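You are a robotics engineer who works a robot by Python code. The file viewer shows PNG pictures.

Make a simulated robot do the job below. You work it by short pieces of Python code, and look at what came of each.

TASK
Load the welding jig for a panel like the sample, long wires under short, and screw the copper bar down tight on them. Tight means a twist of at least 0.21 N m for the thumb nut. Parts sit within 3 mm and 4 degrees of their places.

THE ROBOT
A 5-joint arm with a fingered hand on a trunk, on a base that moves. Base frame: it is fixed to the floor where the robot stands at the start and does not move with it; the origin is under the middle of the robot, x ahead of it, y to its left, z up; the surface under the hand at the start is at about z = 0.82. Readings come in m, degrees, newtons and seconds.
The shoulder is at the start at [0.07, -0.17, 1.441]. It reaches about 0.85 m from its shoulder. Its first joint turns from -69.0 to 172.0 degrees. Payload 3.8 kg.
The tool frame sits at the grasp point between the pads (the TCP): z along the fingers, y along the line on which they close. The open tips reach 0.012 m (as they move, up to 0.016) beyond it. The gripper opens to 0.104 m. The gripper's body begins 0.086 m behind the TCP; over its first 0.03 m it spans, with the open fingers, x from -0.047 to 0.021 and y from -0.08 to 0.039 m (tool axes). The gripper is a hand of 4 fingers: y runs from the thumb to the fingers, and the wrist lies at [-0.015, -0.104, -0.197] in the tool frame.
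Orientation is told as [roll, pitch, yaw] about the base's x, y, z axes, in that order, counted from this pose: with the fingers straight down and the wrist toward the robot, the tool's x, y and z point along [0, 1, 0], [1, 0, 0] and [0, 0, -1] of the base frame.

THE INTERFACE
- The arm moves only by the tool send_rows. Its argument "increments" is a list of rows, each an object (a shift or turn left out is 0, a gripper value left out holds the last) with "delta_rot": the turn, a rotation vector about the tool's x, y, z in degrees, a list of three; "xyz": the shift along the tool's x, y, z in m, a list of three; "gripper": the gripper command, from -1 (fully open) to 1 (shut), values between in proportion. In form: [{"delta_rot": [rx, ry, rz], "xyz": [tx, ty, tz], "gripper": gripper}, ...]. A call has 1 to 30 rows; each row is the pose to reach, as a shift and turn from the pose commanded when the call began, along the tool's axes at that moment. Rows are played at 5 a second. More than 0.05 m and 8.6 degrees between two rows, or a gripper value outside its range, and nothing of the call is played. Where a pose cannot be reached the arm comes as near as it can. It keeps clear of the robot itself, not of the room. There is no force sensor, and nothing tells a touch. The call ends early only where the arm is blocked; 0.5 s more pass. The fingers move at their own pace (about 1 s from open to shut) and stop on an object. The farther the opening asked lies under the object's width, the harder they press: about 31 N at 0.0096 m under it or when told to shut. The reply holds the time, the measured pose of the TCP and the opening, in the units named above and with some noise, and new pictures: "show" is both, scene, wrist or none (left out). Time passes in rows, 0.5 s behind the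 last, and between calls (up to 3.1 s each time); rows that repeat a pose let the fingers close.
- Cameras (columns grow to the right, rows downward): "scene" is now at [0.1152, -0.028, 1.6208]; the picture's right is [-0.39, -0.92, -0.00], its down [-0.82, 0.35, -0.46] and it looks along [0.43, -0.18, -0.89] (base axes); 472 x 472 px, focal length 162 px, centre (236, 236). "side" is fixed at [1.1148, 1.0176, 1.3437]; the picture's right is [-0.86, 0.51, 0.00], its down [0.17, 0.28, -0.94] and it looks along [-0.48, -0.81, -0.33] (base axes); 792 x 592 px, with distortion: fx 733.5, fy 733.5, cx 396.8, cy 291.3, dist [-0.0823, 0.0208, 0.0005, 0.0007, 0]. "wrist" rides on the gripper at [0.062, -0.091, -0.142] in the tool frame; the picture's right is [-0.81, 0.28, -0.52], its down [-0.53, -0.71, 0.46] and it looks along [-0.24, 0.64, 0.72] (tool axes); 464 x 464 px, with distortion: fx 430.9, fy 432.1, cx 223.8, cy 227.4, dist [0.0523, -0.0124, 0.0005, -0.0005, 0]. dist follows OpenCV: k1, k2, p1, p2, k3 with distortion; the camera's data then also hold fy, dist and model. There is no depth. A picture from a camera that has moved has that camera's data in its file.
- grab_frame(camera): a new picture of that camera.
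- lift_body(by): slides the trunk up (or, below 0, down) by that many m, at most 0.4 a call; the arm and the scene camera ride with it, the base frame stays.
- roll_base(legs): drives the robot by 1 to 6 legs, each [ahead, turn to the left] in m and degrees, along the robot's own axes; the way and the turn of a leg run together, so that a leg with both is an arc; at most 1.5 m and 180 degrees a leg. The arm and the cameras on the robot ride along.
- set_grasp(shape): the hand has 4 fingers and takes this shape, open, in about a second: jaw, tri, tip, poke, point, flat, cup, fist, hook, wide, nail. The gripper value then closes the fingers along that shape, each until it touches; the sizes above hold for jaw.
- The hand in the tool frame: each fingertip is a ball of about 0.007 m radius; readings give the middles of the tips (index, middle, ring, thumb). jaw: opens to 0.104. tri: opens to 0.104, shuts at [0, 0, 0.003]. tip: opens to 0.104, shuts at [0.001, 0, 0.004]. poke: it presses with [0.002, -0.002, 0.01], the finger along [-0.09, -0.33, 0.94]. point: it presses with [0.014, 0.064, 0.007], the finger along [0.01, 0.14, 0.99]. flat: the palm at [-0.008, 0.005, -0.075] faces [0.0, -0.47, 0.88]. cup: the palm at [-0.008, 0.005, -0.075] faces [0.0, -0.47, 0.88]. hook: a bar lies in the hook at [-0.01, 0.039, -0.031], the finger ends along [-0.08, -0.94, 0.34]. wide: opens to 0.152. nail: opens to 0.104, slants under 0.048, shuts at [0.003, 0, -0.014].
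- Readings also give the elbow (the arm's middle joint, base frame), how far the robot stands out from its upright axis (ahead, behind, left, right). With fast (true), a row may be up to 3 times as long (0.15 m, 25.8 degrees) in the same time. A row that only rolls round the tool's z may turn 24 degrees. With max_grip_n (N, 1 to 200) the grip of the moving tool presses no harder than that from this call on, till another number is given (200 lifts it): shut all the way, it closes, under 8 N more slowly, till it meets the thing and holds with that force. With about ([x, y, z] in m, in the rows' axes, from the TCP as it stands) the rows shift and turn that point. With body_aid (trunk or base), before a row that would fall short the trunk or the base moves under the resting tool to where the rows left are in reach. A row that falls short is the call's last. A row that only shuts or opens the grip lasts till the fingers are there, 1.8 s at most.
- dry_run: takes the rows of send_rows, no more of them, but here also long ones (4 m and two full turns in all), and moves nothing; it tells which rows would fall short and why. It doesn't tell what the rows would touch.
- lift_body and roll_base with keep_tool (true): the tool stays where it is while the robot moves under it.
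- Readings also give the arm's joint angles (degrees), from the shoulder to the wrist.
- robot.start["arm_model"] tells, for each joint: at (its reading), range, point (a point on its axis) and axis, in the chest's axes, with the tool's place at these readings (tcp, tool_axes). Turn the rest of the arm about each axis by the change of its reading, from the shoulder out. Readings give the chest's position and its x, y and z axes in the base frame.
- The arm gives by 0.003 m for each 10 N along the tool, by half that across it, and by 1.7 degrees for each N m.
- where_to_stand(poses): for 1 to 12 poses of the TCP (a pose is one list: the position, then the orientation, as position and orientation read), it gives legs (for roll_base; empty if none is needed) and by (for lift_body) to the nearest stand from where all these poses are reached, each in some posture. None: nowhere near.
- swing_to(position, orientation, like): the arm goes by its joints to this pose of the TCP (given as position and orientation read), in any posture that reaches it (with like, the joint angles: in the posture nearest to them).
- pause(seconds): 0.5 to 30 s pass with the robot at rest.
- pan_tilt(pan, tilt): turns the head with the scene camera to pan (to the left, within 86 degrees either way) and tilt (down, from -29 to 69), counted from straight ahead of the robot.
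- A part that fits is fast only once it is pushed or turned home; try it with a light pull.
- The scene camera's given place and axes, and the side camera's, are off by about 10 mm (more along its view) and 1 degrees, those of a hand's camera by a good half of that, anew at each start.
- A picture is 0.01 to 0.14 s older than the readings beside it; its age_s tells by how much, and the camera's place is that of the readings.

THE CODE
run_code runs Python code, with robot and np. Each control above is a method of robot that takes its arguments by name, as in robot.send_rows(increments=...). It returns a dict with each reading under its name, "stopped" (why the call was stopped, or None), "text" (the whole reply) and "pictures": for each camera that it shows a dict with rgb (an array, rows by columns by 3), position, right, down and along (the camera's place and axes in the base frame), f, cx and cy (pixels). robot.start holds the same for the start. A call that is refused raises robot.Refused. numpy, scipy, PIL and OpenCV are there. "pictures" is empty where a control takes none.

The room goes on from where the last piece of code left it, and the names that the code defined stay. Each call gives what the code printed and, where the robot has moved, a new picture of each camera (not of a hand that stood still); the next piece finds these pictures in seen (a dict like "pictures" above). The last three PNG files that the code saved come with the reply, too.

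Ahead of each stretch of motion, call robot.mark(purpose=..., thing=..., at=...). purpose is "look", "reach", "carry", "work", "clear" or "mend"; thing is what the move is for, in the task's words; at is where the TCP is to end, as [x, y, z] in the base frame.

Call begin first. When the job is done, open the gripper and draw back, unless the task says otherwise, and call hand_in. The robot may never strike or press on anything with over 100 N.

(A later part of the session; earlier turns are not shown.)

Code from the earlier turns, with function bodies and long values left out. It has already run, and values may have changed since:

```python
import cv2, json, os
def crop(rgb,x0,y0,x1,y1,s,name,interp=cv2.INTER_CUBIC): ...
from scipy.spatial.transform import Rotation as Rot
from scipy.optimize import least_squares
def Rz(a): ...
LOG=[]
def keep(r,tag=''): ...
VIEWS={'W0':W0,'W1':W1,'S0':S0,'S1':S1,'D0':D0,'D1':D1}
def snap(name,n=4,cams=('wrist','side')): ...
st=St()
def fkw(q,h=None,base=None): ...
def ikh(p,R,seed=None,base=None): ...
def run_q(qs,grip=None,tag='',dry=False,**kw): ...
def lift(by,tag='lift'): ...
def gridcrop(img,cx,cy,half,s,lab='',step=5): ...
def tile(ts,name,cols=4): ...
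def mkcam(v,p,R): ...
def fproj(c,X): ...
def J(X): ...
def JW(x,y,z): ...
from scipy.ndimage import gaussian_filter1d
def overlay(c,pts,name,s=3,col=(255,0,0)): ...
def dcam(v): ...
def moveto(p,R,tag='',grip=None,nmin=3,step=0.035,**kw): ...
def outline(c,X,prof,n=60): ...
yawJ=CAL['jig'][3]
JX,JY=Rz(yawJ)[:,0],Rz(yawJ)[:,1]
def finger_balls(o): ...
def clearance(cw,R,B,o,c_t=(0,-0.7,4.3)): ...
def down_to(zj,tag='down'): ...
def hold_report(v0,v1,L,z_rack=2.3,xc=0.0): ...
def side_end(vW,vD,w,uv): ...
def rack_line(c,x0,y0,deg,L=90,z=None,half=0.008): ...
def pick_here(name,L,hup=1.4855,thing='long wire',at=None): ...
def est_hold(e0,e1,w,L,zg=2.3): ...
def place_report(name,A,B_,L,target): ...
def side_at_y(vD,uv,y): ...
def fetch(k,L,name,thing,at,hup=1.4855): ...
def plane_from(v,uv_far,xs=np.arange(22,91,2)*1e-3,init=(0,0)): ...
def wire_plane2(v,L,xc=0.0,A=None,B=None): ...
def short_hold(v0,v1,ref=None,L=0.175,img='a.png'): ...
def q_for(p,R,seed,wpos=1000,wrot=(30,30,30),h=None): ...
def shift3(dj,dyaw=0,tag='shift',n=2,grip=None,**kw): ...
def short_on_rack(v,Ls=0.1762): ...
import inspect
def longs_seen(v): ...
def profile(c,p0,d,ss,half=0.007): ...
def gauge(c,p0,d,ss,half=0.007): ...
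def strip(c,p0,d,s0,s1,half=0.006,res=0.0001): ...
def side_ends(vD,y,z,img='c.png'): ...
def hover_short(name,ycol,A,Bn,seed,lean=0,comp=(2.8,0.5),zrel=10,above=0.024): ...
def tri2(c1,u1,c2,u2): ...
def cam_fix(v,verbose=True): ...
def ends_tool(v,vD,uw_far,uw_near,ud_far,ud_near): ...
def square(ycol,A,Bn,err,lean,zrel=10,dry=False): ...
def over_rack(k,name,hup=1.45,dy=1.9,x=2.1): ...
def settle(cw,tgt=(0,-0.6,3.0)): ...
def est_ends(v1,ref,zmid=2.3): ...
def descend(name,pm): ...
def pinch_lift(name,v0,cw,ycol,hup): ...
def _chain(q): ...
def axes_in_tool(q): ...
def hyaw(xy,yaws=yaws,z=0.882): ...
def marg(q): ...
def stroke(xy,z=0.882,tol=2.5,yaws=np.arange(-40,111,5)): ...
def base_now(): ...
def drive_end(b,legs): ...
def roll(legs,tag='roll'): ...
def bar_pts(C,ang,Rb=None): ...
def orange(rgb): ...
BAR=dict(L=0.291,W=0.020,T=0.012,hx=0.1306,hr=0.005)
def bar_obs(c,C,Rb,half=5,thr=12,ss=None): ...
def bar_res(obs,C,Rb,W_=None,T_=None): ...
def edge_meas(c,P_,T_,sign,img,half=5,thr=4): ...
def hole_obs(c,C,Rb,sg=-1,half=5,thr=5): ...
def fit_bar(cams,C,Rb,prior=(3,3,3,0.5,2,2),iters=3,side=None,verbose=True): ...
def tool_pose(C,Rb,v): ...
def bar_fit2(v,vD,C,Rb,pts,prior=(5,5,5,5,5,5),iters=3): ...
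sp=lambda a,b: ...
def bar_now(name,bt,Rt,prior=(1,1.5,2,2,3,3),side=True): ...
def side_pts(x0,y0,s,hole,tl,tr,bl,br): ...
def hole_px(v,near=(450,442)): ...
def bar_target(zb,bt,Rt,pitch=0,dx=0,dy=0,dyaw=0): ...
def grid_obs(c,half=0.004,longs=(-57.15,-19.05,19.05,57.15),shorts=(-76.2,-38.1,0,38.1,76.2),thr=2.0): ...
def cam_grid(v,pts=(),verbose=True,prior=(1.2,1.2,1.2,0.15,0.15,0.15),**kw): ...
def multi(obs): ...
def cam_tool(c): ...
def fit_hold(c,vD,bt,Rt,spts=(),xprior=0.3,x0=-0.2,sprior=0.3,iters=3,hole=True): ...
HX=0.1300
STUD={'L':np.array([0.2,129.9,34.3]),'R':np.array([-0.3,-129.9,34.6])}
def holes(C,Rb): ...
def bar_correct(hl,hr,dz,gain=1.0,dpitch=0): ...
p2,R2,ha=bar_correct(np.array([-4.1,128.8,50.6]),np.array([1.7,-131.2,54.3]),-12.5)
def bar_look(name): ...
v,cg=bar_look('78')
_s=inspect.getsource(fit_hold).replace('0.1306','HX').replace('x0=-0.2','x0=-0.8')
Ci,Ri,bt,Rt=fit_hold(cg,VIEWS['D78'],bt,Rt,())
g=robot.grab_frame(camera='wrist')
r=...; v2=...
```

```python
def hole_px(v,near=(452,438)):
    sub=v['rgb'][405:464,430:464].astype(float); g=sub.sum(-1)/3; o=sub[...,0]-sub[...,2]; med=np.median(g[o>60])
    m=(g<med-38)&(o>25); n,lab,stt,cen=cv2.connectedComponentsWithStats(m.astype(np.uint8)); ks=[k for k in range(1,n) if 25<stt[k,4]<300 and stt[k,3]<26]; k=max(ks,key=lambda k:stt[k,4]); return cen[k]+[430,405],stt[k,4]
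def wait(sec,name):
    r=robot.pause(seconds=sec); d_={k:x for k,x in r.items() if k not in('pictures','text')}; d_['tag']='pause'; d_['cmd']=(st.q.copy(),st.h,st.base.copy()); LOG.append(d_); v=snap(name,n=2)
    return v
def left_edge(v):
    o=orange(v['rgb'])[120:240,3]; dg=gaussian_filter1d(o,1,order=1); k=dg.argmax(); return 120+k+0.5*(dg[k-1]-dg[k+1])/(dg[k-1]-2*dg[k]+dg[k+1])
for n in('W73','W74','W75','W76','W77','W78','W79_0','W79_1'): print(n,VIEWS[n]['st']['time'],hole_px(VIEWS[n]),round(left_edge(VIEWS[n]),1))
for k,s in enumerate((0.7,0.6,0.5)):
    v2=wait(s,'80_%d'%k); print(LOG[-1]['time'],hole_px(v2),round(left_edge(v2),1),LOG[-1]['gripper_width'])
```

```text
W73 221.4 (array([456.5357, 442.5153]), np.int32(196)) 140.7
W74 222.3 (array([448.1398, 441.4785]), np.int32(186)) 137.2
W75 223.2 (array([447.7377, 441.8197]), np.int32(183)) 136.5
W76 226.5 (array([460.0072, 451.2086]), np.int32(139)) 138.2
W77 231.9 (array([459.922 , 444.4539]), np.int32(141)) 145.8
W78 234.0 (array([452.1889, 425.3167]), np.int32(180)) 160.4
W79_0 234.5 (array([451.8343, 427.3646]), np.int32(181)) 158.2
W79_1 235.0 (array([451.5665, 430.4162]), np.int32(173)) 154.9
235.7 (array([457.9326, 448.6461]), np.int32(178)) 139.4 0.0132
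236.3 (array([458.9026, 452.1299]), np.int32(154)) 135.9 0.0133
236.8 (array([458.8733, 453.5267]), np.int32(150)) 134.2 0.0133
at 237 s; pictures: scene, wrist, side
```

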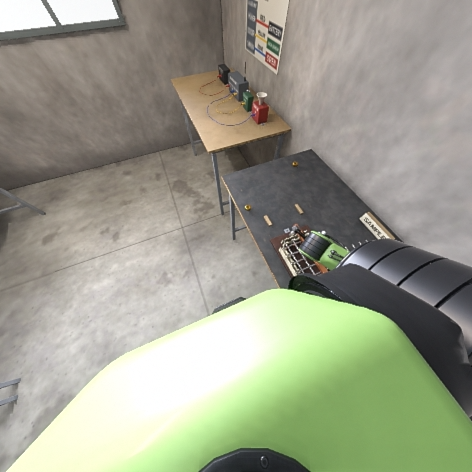

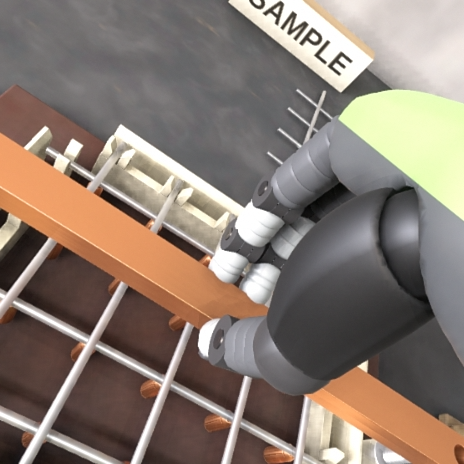

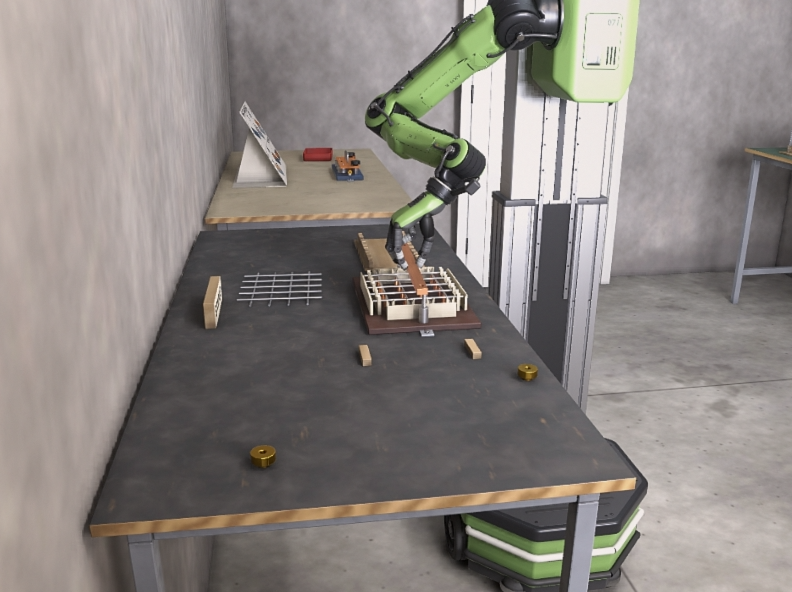

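```python
v=VIEWS['W80_2']; cg=cam_grid(v)
Rinit=Rot.from_rotvec(np.radians([0.1,-1.7,2.6])).as_matrix()@np.diag([1,-1,-1.]); bt=np.array([-0.8,-1.7,7.5])*1e-3
Ci,Ri,bt,Rt=fit_hold(cg,VIEWS['D80_2'],bt,Rinit,())
overlay(cg,np.r_[bar_pts(Ci,0,Ri),[JW(*STUD['R'])]],'a.png',s=2.5)
tile([gridcrop(VIEWS[n]['rgb'],425,290,14,12,n) for n in('D78','D79_1','D80_0','D80_1','D80_2')],'b.png',3)
```

```text
cam [ 0.28  0.66 -0.54 -0.22  0.04 -0.01] wires {('L', -57.15): -0.02, ('L', -19.05): 0.11, ('L', 57.15): -0.08, ('S', -76.2): 0.41, ('S', -38.1): -0.68, ('S', 0): -0.06, ('S', 38.1): 0.03, ('S', 76.2): 0.04} 130
  in tool [-0.88 -1.25  8.07  0.52 -1.5   2.94  0.    0.  ] n 64 7 edge 0.15
  holes (bottom) L [  6.6 130.2  37.6] R [  -3.4 -129.6   41.8]
at 237 s; pictures: a.png, b.png
```

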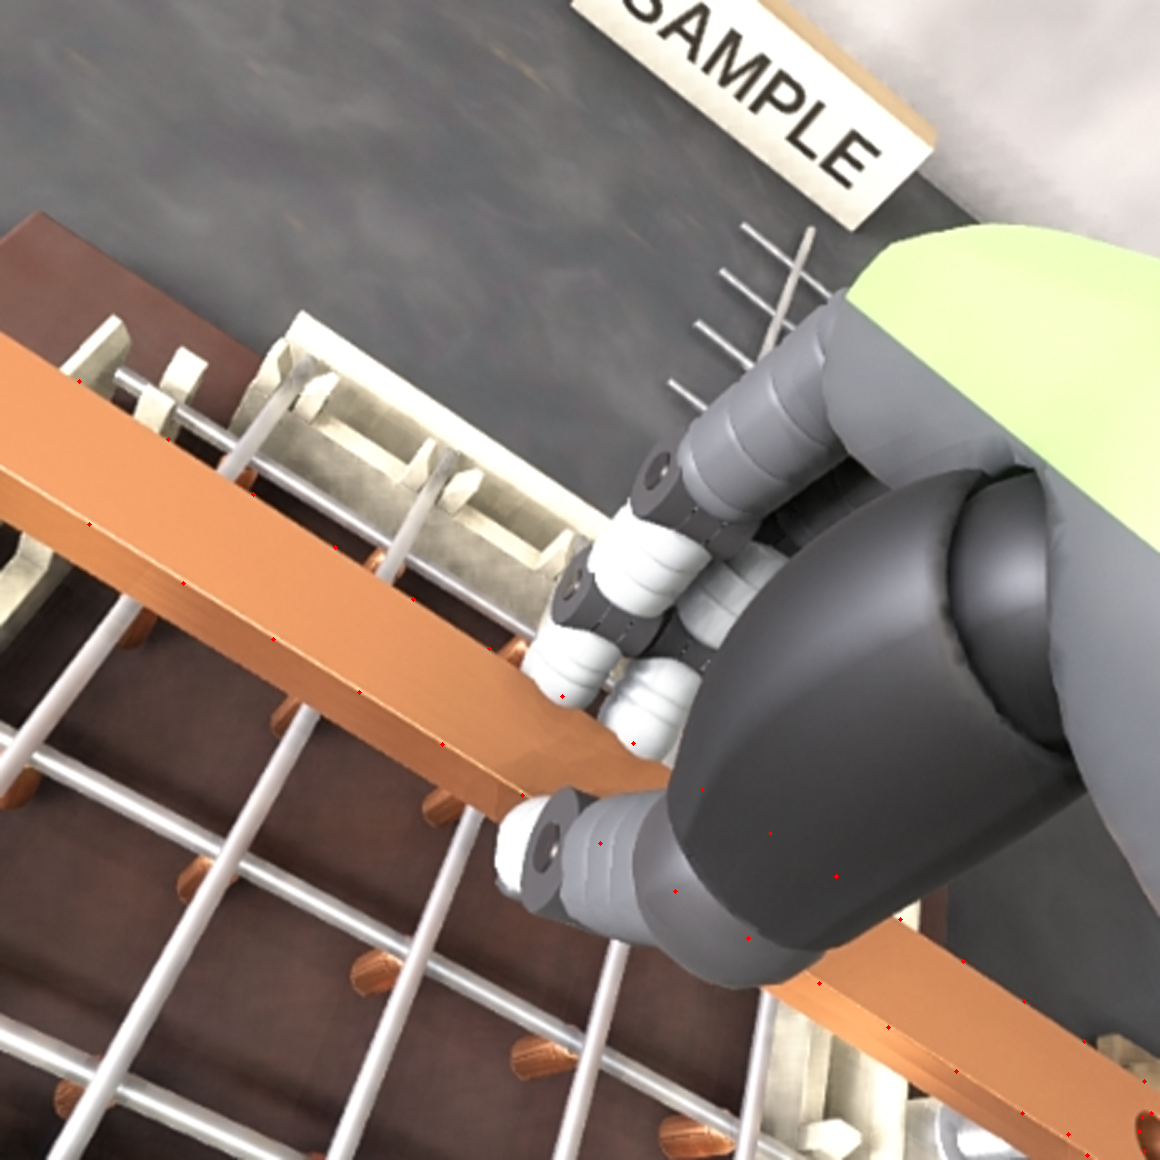

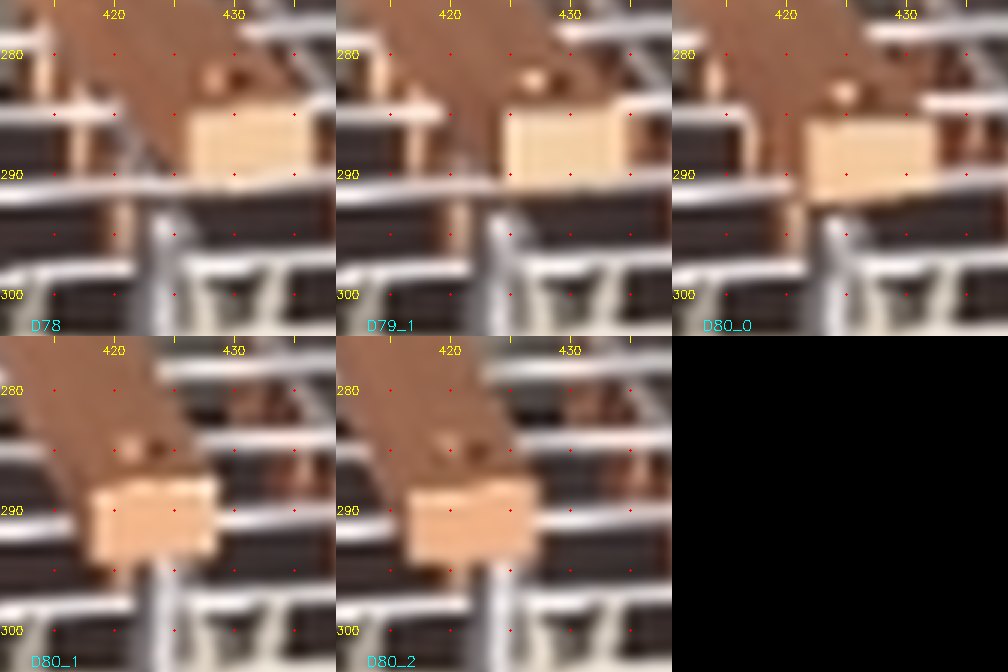

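```python
for k in range(4):
    a=robot.grab_frame(camera='wrist'); b=robot.grab_frame(camera='side'); pw=a['pictures']['wrist']; print(pw['age_s'],round(left_edge(pw),2),b['pictures']['side']['age_s'],a['taken'],a['text'][:200])
print([(n,VIEWS['W'+n].get('age_s'),VIEWS['D'+n].get('age_s')) for n in('77','78','79_0','79_1','80_0','80_1','80_2')])
for l in LOG[-9:]: print(l['time'],l['tag'],l['gripper_width'],l['fingertips'][0],l['fingertips'][1],l['fingertips'][3])
```

```text
0.028 134.21 0.096  taken
0.028 134.13 0.096  taken
0.028 134.23 0.096  taken
0.028 134.19 0.096  taken
[('77', 0.028, 0.097), ('78', 0.039, 0.074), ('79_0', 0.048, 0.116), ('79_1', 0.023, 0.091), ('80_0', 0.021, 0.123), ('80_1', 0.019, 0.121), ('80_2', 0.028, 0.096)]
230.5 carry 0.0139 [0.0072, 0.0119, 0.0038] [-0.0094, 0.0123, 0.004] [-0.001, -0.0169, 0.0024]
231.9 lower 0.0139 [0.0072, 0.0119, 0.0038] [-0.0094, 0.0123, 0.004] [-0.001, -0.0169, 0.0024]
233.2 align 0.0144 [0.0082, 0.0121, 0.0041] [-0.009, 0.0142, 0.0043] [-0.0033, -0.0158, 0.0022]
234.0 lower 0.0139 [0.0095, 0.0123, 0.0047] [-0.009, 0.0142, 0.0043] [-0.0019, -0.0164, 0.0022]
234.5 pause 0.0139 [0.0095, 0.0123, 0.0047] [-0.0087, 0.0133, 0.0041] [-0.0012, -0.0157, 0.0019]
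235.0 pause 0.0139 [0.0089, 0.0126, 0.0035] [-0.0087, 0.0133, 0.0041] [-0.0012, -0.0157, 0.0019]
235.7 pause 0.0132 [0.0093, 0.0142, 0.0034] [-0.0087, 0.0133, 0.0041] [0.0009, -0.0165, 0.0034]
236.3 pause 0.0133 [0.0081, 0.0138, 0.0037] [-0.0087, 0.0133, 0.0041] [0.0009, -0.0165, 0.0034]
236.8 pause 0.0133 [0.0081, 0.0138, 0.0037] [-0.0087, 0.0133, 0.0041] [0.0009, -0.0165, 0.0034]
at 237 s; pictures: none, as the robot has not moved
```

```python
_s=inspect.getsource(fit_hold) if False else _s
exec(_s.replace('x[3]/3','x[3]/0.5').replace('[8,5,3,3]','[6,4,3,3]'))
def init_from(v,c):
    hp=hole_px(v)[0]+[0.8,0]; le=left_edge(v); pT,Rm=cam_tool(c)
    def f(x):
        Rt=Rot.from_rotvec(np.radians([0,x[0],x[1]])).as_matrix()@np.diag([1,-1,-1.]); C=pT+Rm@np.array([-0.8,x[2],x[3]])*1e-3; Rb=Rm@Rt
        e=fproj(c,[C+Rb@[s,-0.0099,0.0059] for s in(0.085,0.11)]); ye=e[0,1]+(3-e[0,0])*(e[1,1]-e[0,1])/(e[1,0]-e[0,0])
        return np.r_[fproj(c,[C+Rb@[-HX,0,0.006]])[0]-hp,ye-le,(x[2]+1.6)*2,(x[3]-7.6)*2]
    x=least_squares(f,[0,0,-1.6,7.6]).x; return np.array([-0.8,x[2],x[3]])*1e-3,Rot.from_rotvec(np.radians([0,x[0],x[1]])).as_matrix()@np.diag([1,-1,-1.])
for n in('78','79_0','79_1','80_0','80_1','80_2'):
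    v=VIEWS['W'+n]; c=mkcam(v,cg['position'],np.c_[cg['right'],cg['down'],cg['along']]); b0_,R0_=init_from(v,c); print(n,v['st']['time']-v['age_s'])
    C_,Rb_,_,_=fit_hold(c,VIEWS['D'+n],b0_,R0_,()); print('   end face in side px',fproj(dcam(VIEWS['D'+n]),[C_+Rb_@[0.1448,0,0]])[0].round(1))
tile([gridcrop(VIEWS[n]['rgb'],427,289,11,14,n) for n in('D78','D79_0','D79_1','D80_0','D80_1','D80_2')],'b.png',3)
```

```text
78 233.961
  in tool [-0.9  -1.77  7.43  0.53  0.09 -3.6   0.    0.  ] n 70 12 edge 0.1
  holes (bottom) L [ -8.7 130.   41.9] R [  10.9 -129.2   38.8]
   end face in side px [430.8 288.7]
79_0 234.452
  in tool [-0.86 -1.78  7.45  0.63  0.25 -3.23  0.    0.  ] n 69 12 edge 0.11
  holes (bottom) L [ -7.9 130.1  42.2] R [  10.  -129.2   38.4]
   end face in side px [430.4 288.6]
79_1 234.977
  in tool [-0.87 -1.72  7.56  0.42  0.3  -2.53  0.    0.  ] n 69 12 edge 0.1
  holes (bottom) L [ -6.2 130.2  42.2] R [   8.5 -129.3   38.2]
   end face in side px [429.4 288.6]
80_0 235.679
  in tool [-0.87 -1.23  8.02  0.21 -1.17  1.59  0.    0.  ] n 64 9 edge 0.1
  holes (bottom) L [  3.6 130.3  38.4] R [  -0.3 -129.7   41.1]
   end face in side px [423.4 291.1]
80_1 236.281
  in tool [-0.89 -1.25  8.05  0.15 -1.52  2.58  0.    0.  ] n 65 8 edge 0.19
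  holes (bottom) L [  5.9 130.2  37.6] R [  -2.6 -129.7   41.8]
   end face in side px [422.  291.7]
80_2 236.77200000000002
  in tool [-0.89 -1.22  8.13  0.06 -1.52  2.93  0.    0.  ] n 64 7 edge 0.12
  holes (bottom) L [  6.7 130.2  37.5] R [  -3.3 -129.6   41.7]
   end face in side px [421.5 291.7]
at 237 s; pictures: b.png
```

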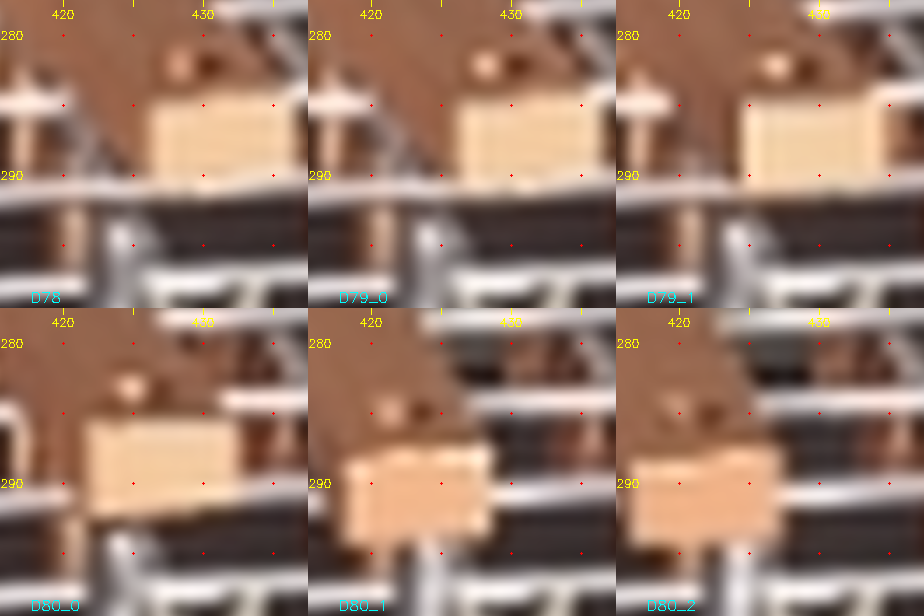

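```python
def small_path(keys,pivot=None,wlean=4):
    """keys: (dx,dy,dz mm in jig axes, dpitch = left end up, dyaw) from the present commanded pose; arm only, lean as the slack"""
    p,R=fkw(st.q); qs=[]; q_=st.q
    for dx,dy,dz,dp_,dyw in keys:
        R2=Rot.from_rotvec(JX*np.radians(dp_)).as_matrix()@Rz(dyw)@R; p2=p+R@bt+Rz(yawJ)@np.array([dx,dy,dz])*1e-3-R2@bt
        def f(q):
            pp,RR=fkw(q); return np.r_[(pp+RR@bt-p2-R2@bt)*1000,Rot.from_matrix(R2.T@RR).as_rotvec()*np.array([wlean,200,200])]
        q_=least_squares(f,q_,method='lm').x; qs.append(q_)
    print('  lean cost',np.degrees(Rot.from_matrix(R2.T@fkw(q_)[1]).as_rotvec()).round(2),'pos err',((fkw(q_)[0]-p2)*1e3).round(2))
    return qs
keys=[(-1.0,0,0,-0.2,0),(-3.2,-0.1,0,-0.5,0),(-5.4,-0.2,0,-0.8,0),(-6.4,-0.3,0,-1.1,0),(-6.4,-0.3,-0.5,-1.6,0),(-6.4,-0.3,-1.3,-2.1,0),(-6.4,-0.3,-2.0,-2.5,0)]
qs=small_path(keys); print(run_q(qs,dry=True))
pp,RR=fkw(qs[-1]); print(holes(pp+RR@bt,RR@Rt)); pp,RR=fkw(st.q); print(holes(pp+RR@bt,RR@Rt))
for dp_,dz in((0,-3),(-1,0),(-2.5,0),(-2.5,2),(-1.5,-4)): small_path([(-6.4,0,dz,dp_,0)])
```

```text
lean cost [ 0.61 -0.    0.  ] pos err [ 0.08 -0.03 -0.01]
every row is in reach
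(array([  0.9897, 129.5884,  29.7931]), array([ -10.8349, -129.7537,   44.0009]))
(array([  7.4894, 130.336 ,  37.5172]), array([  -4.408 , -129.3772,   40.2582]))
  lean cost [ 1. -0.  0.] pos err [ 0.13 -0.05 -0.02]
  lean cost [ 0.61 -0.    0.  ] pos err [ 0.08 -0.03 -0.01]
  lean cost [ 0.45 -0.    0.  ] pos err [ 0.06 -0.02 -0.01]
  lean cost [ 0.29 -0.    0.  ] pos err [ 0.04 -0.02 -0.01]
  lean cost [ 0.88 -0.    0.  ] pos err [ 0.12 -0.04 -0.02]
at 237 s; pictures: scene, wrist, side
```

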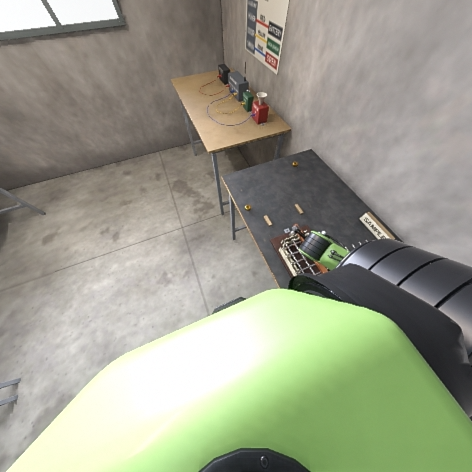

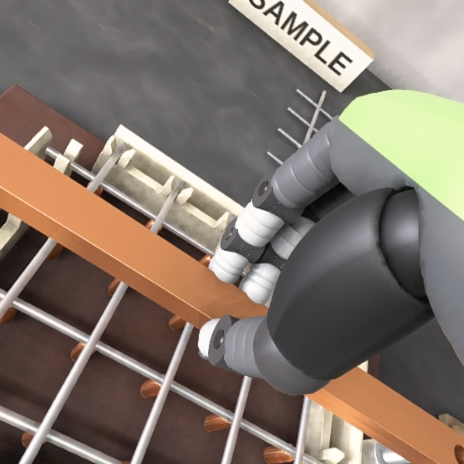

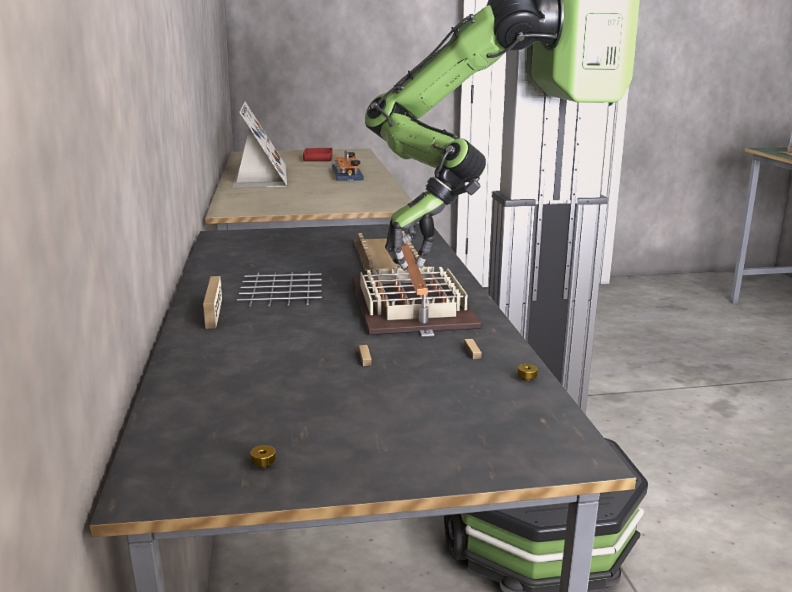

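```python
keys=[(a,0,c_,d_,e) for a,b,c_,d_,e in keys]; qs=small_path(keys)
robot.mark(purpose='carry',thing='copper bar',at=JW(0,0,21).tolist())
r=run_q(qs,tag='dip left'); print(r['fingertips'])
def bar_state(name,v=None):
    v=v or snap(name); c=cam_grid(v,verbose=False)
    try: b0_,R0_=init_from(v,c)
    except Exception as e: print('init',e); b0_,R0_=bt,Rt
    out=fit_hold(c,VIEWS['D'+name],b0_,R0_,()); print('   end face in side px',fproj(dcam(VIEWS['D'+name]),[out[0]+out[1]@[0.1448,0,0]])[0].round(1))
    overlay(c,np.r_[bar_pts(out[0],0,out[1]),[JW(*STUD['R'])]],'a.png',s=2)
    tile([gridcrop(VIEWS['D'+name]['rgb'],424,296,16,16,'L'),gridcrop(VIEWS['D'+name]['rgb'],402,254,16,16,'R')],'b.png',2)
    return out
Ci,Ri,bt,Rt=bar_state('81')
```

```text
lean cost [ 0.61 -0.    0.  ] pos err [ 0.08 -0.03 -0.01]
dip left | t 238.6 stopped None pos [0.379, -0.1679, 0.9035] ori [-1.7, 0.3, -21.1] w 0.0133 q [-34.2, 41.7, 0.0, 128.1, 0.0, -102.2, 110.3] base [-0.0717, -0.2284, 68.2] chest [-0.0749, -0.2298, 1.3701]
     meas-cmd mm [ 1.5 -1.3  1. ] deg [-0.09  0.02  0.06] dq [-0.1   0.1   0.05 -0.   -0.12] dh 0.0012 travel [-0.821, 0.119]
[[0.0083, 0.0131, 0.0039], [-0.0087, 0.0133, 0.0041], [-0.0263, -0.0045, -0.0657], [0.0007, -0.0167, 0.0031]]
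  in tool [-0.88 -1.27  8.05  0.55 -0.16  1.41  0.    0.  ] n 69 10 edge 0.1
  holes (bottom) L [ -2.2 129.3  33.1] R [  -6.5 -130.5   42.5]
   end face in side px [426.4 293.8]
at 239 s; pictures: scene, wrist, side, a.png, b.png
```

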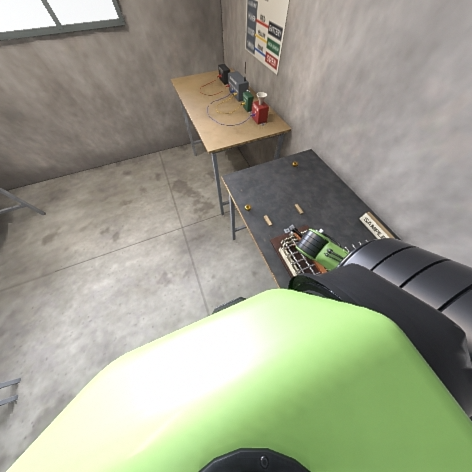

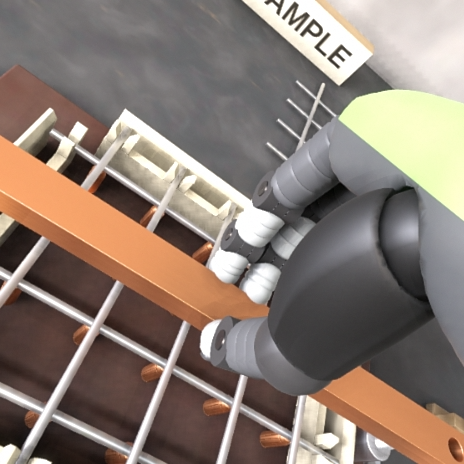

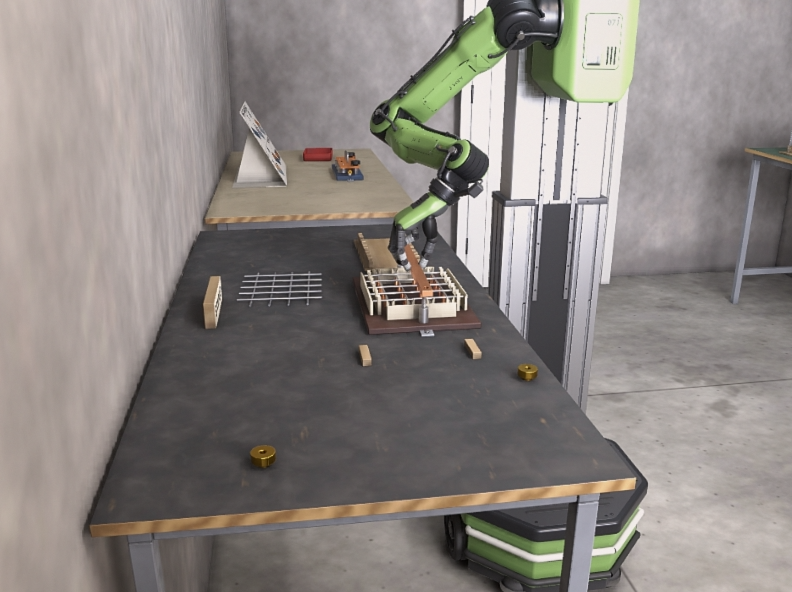

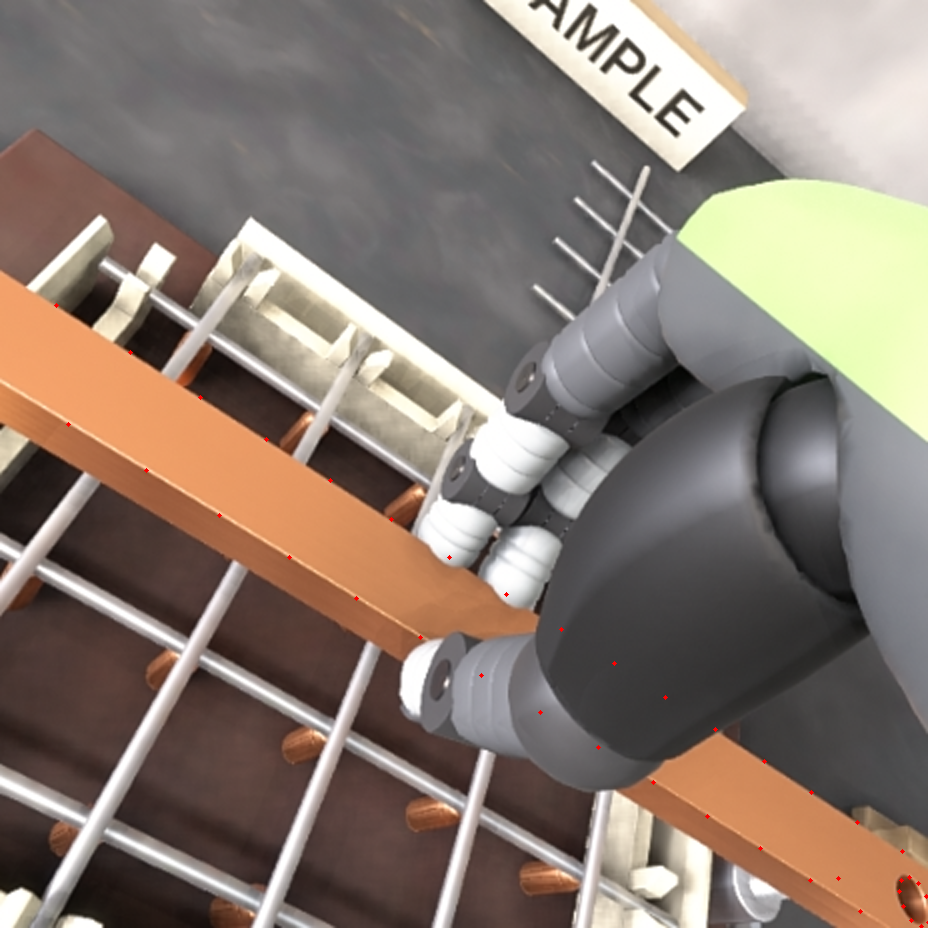

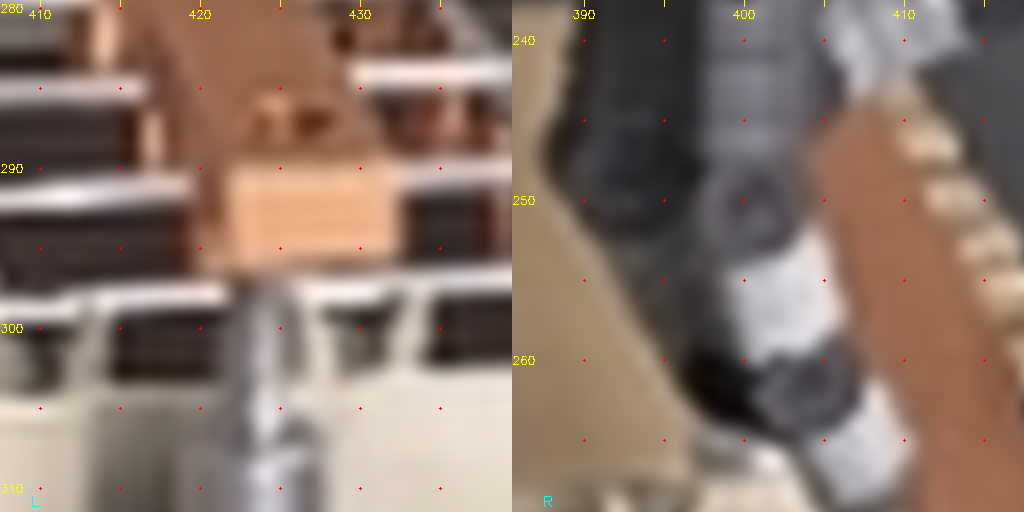

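```python
keys=[(1.0,0.2,0,-0.4,-0.3),(2.6,0.4,-0.2,-0.9,-0.9),(3.9,0.6,-0.5,-1.3,-1.7),(4.3,0.6,-0.8,-1.6,-2.6),(4.3,0.6,-1.0,-1.8,-3.4),(4.3,0.6,-1.0,-1.8,-4.1),(4.3,0.6,-1.0,-1.8,-4.5)]
qs=small_path(keys); assert 'every row' in run_q(qs,dry=True)
r=run_q(qs,tag='sweep'); print(r['fingertips'])
Ci,Ri,bt,Rt=bar_state('82')
```

```text
lean cost [-0.75  0.   -0.  ] pos err [-0.1   0.05  0.02]
sweep | t 240.2 stopped None pos [0.3811, -0.1678, 0.903] ori [-3.3, -0.4, -25.2] w 0.0132 q [-30.9, 39.9, 0.0, 126.2, 0.0, -106.6, 110.1] base [-0.0717, -0.2284, 68.2] chest [-0.0748, -0.2298, 1.3701]
     meas-cmd mm [-0.7 -0.3  1.6] deg [0.16 0.11 0.42] dq [-0.29  0.1   0.21  0.32 -0.04] dh 0.0012 travel [-0.821, 0.119]
[[0.009, 0.0128, 0.0032], [-0.0092, 0.0135, 0.0034], [-0.0263, -0.0045, -0.0657], [-0.0011, -0.0155, 0.0019]]
  in tool [-0.91 -1.54  7.77  1.2   1.62 -2.24  0.    0.  ] n 69 12 edge 0.1
  holes (bottom) L [  2.2 129.8  32.7] R [  -4.6 -130.    40.7]
   end face in side px [423.9 294.2]
at 240 s; pictures: scene, wrist, side, a.png, b.png
```

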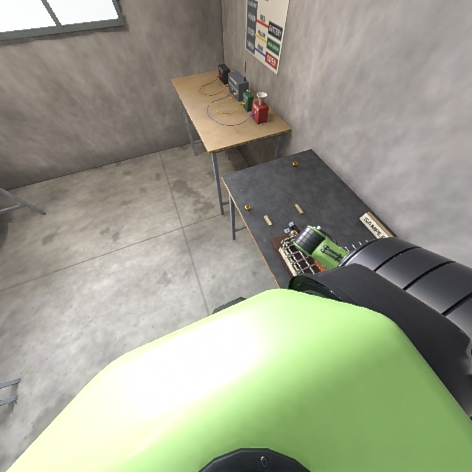

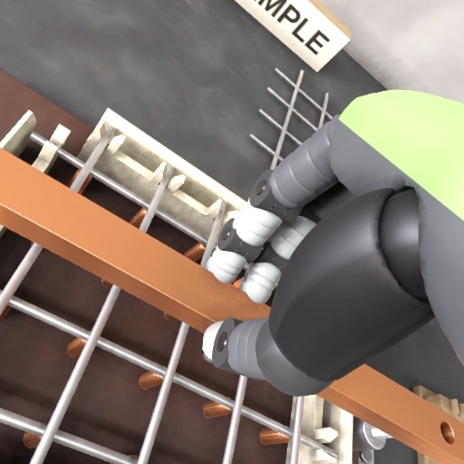

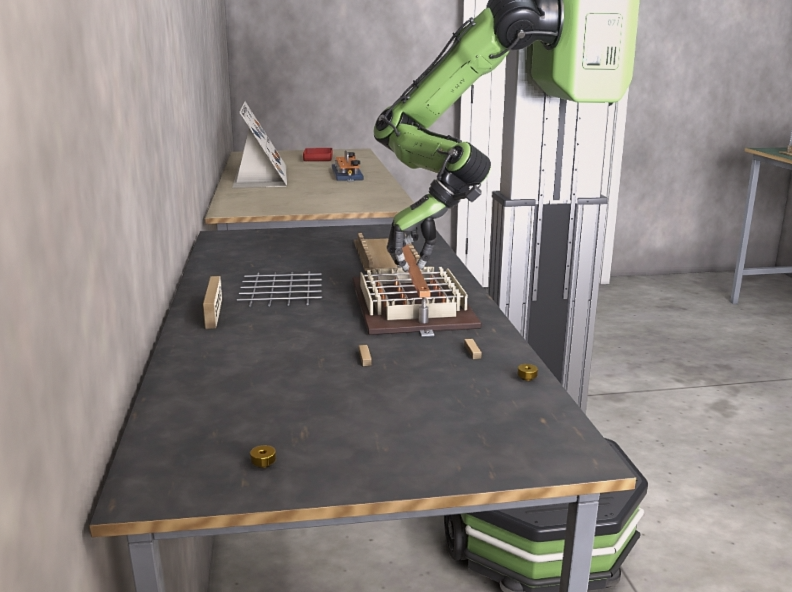

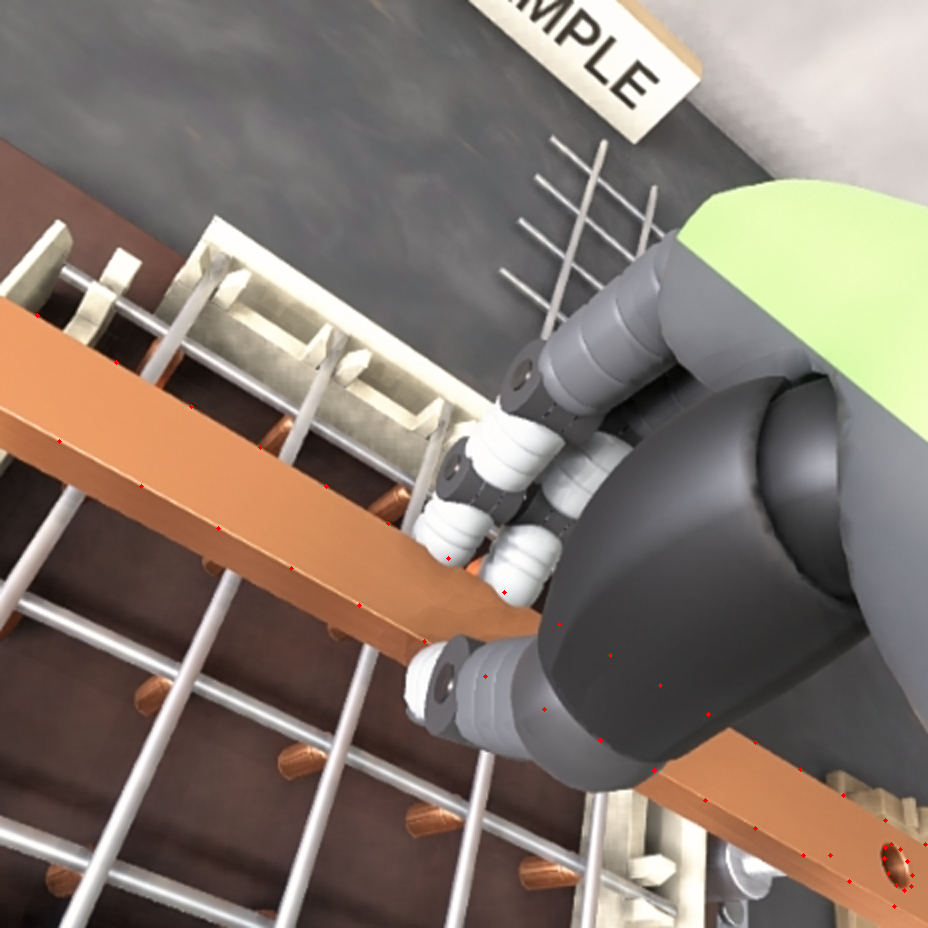

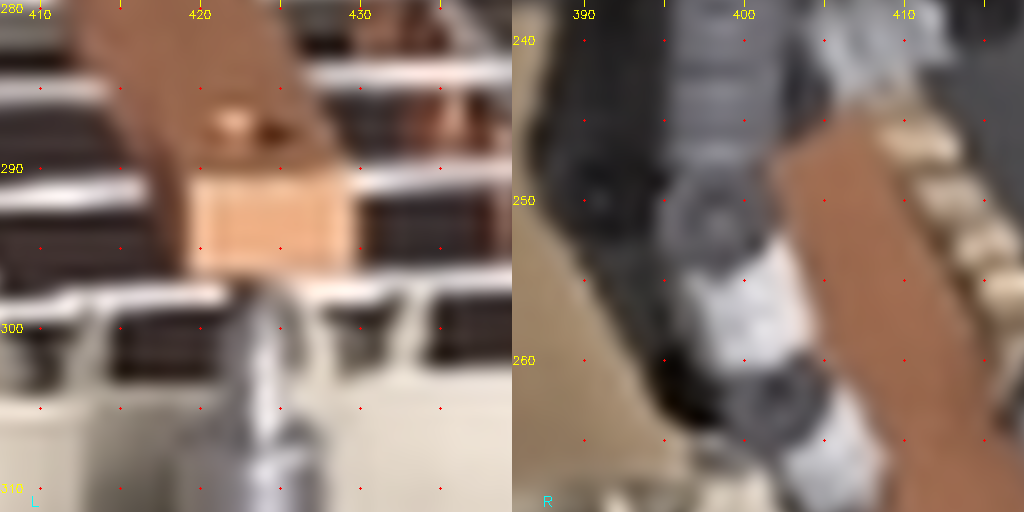

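```python
keys=[(0.3,0,-0.4,0,0.4),(0.7,0,-1.2,0,1.0),(1.1,0,-2.2,0,1.4),(1.3,0,-3.0,0,1.6)]
qs=small_path(keys); assert 'every row' in run_q(qs,dry=True)
r=run_q(qs,tag='ease on'); print(r['fingertips'])
Ci,Ri,bt,Rt=bar_state('83')
```

```text
lean cost [ 0.21 -0.    0.  ] pos err [ 0.03 -0.01 -0.01]
ease on | t 241.2 stopped None pos [0.3824, -0.1684, 0.8999] ori [-3.3, -0.1, -23.8] w 0.0132 q [-31.7, 40.3, 0.0, 125.8, 0.0, -104.8, 109.5] base [-0.0717, -0.2284, 68.2] chest [-0.0749, -0.2298, 1.3701]
     meas-cmd mm [-0.6 -0.5  1.5] deg [0.2  0.2  0.24] dq [-0.34  0.09  0.13  0.27  0.05] dh 0.0012 travel [-0.821, 0.119]
[[0.009, 0.0128, 0.0032], [-0.0092, 0.0135, 0.0034], [-0.0263, -0.0045, -0.0657], [-0.0006, -0.0164, 0.0025]]
  in tool [-0.91 -1.47  7.91  0.92  3.09 -1.81  0.    0.  ] n 70 12 edge 0.11
  holes (bottom) L [  1.7 129.6  32.5] R [  -1.  -130.4   34.4]
   end face in side px [424.3 294. ]
at 241 s; pictures: scene, wrist, side, a.png, b.png
```

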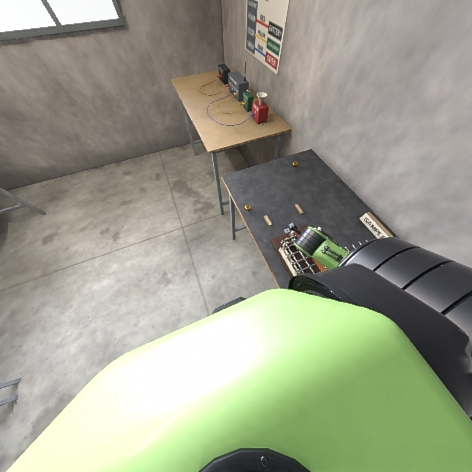

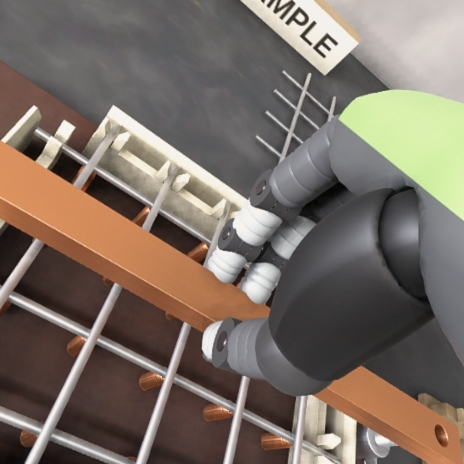

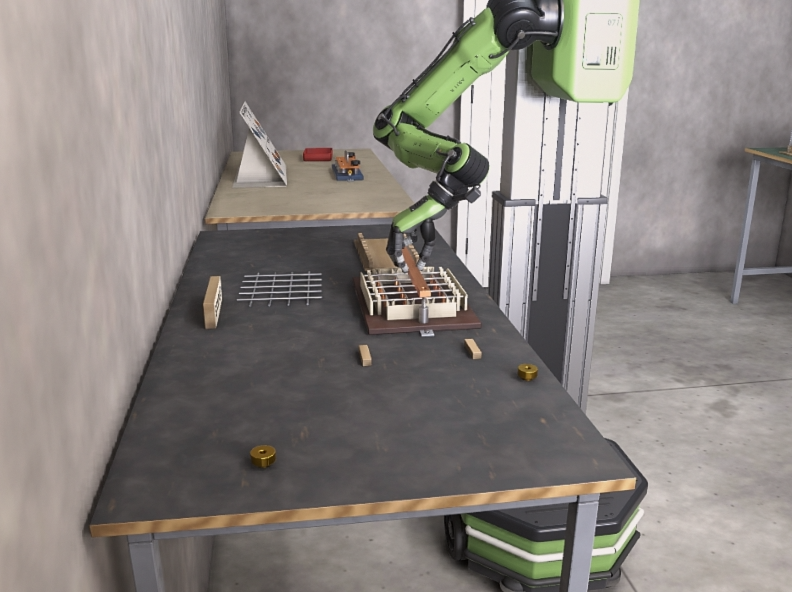

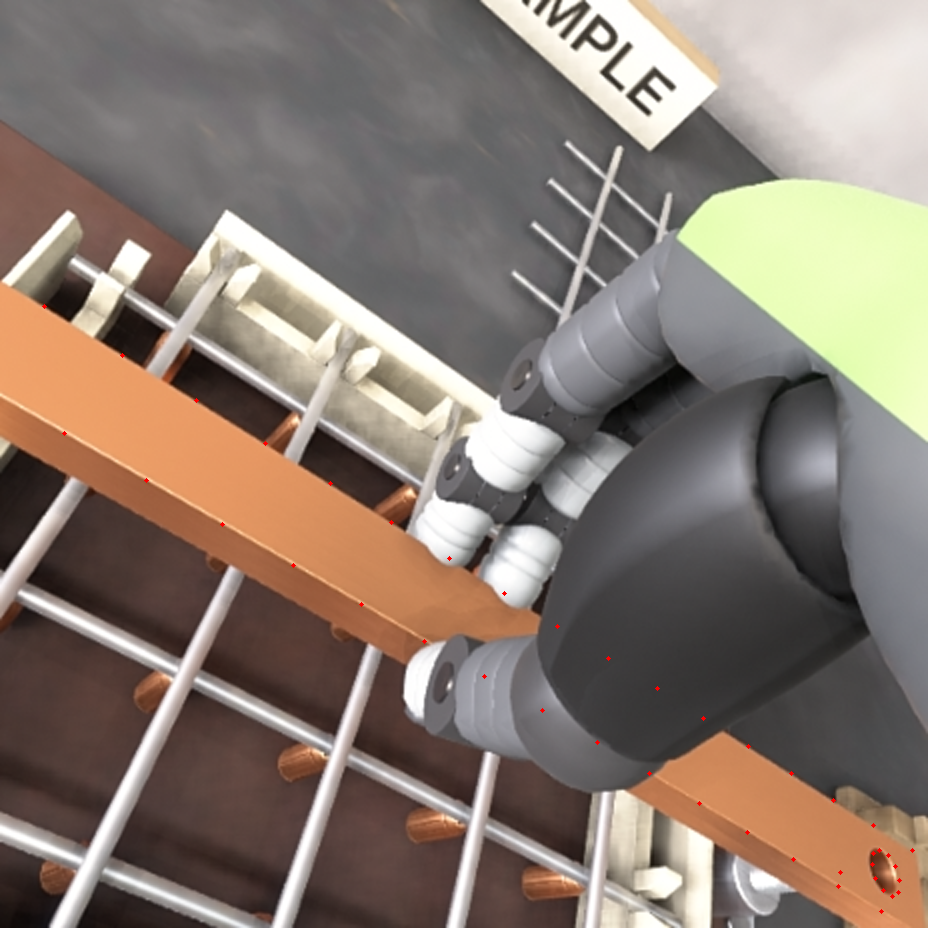

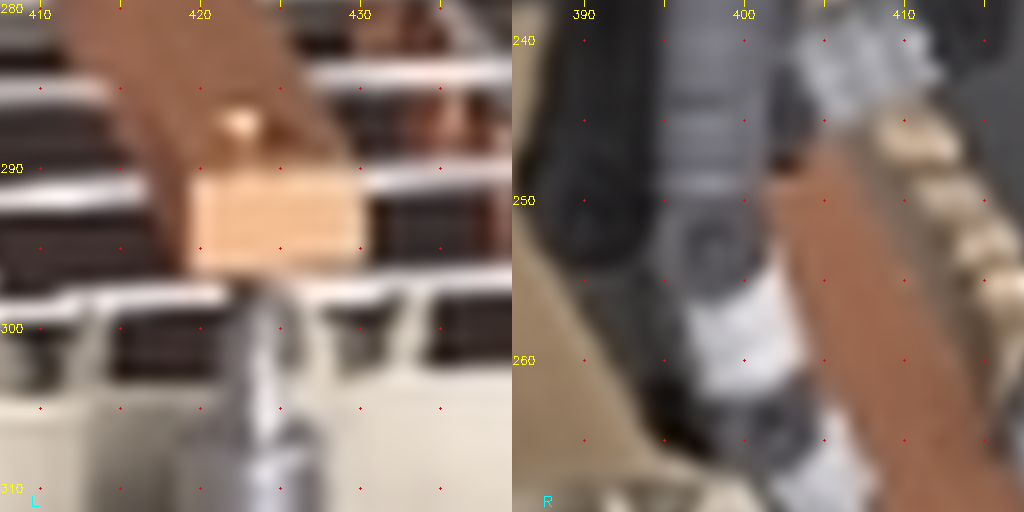

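```python
r=lift(-0.004,'lower'); print(r['fingertips'])
Ci,Ri,bt,Rt=bar_state('84')
```

```text
lower | t 242.0 stopped None pos [0.3823, -0.1676, 0.8951] ori [-3.2, -0.4, -23.7] w 0.0135 q [-31.6, 40.4, 0.0, 126.2, 0.0, -105.2, 109.5] base [-0.0717, -0.2284, 68.2] chest [-0.0762, -0.2304, 1.3644]
     meas-cmd mm [-0.7  0.3  0.7] deg [ 0.17 -0.12  0.34] dq [-0.24  0.19  0.53 -0.13  0.05] dh -0.0005 travel [-0.817, 0.123]
[[0.0081, 0.0126, 0.0037], [-0.0092, 0.0135, 0.0034], [-0.0263, -0.0045, -0.0657], [-0.0006, -0.0164, 0.0025]]
  in tool [-0.92 -1.52  7.84  1.    0.68 -1.75  0.    0.  ] n 69 12 edge 0.1
  holes (bottom) L [  1.5 129.5  22.8] R [  -0.8 -130.2   34.9]
   end face in side px [424.3 299.4]
at 242 s; pictures: scene, wrist, side, a.png, b.png
```

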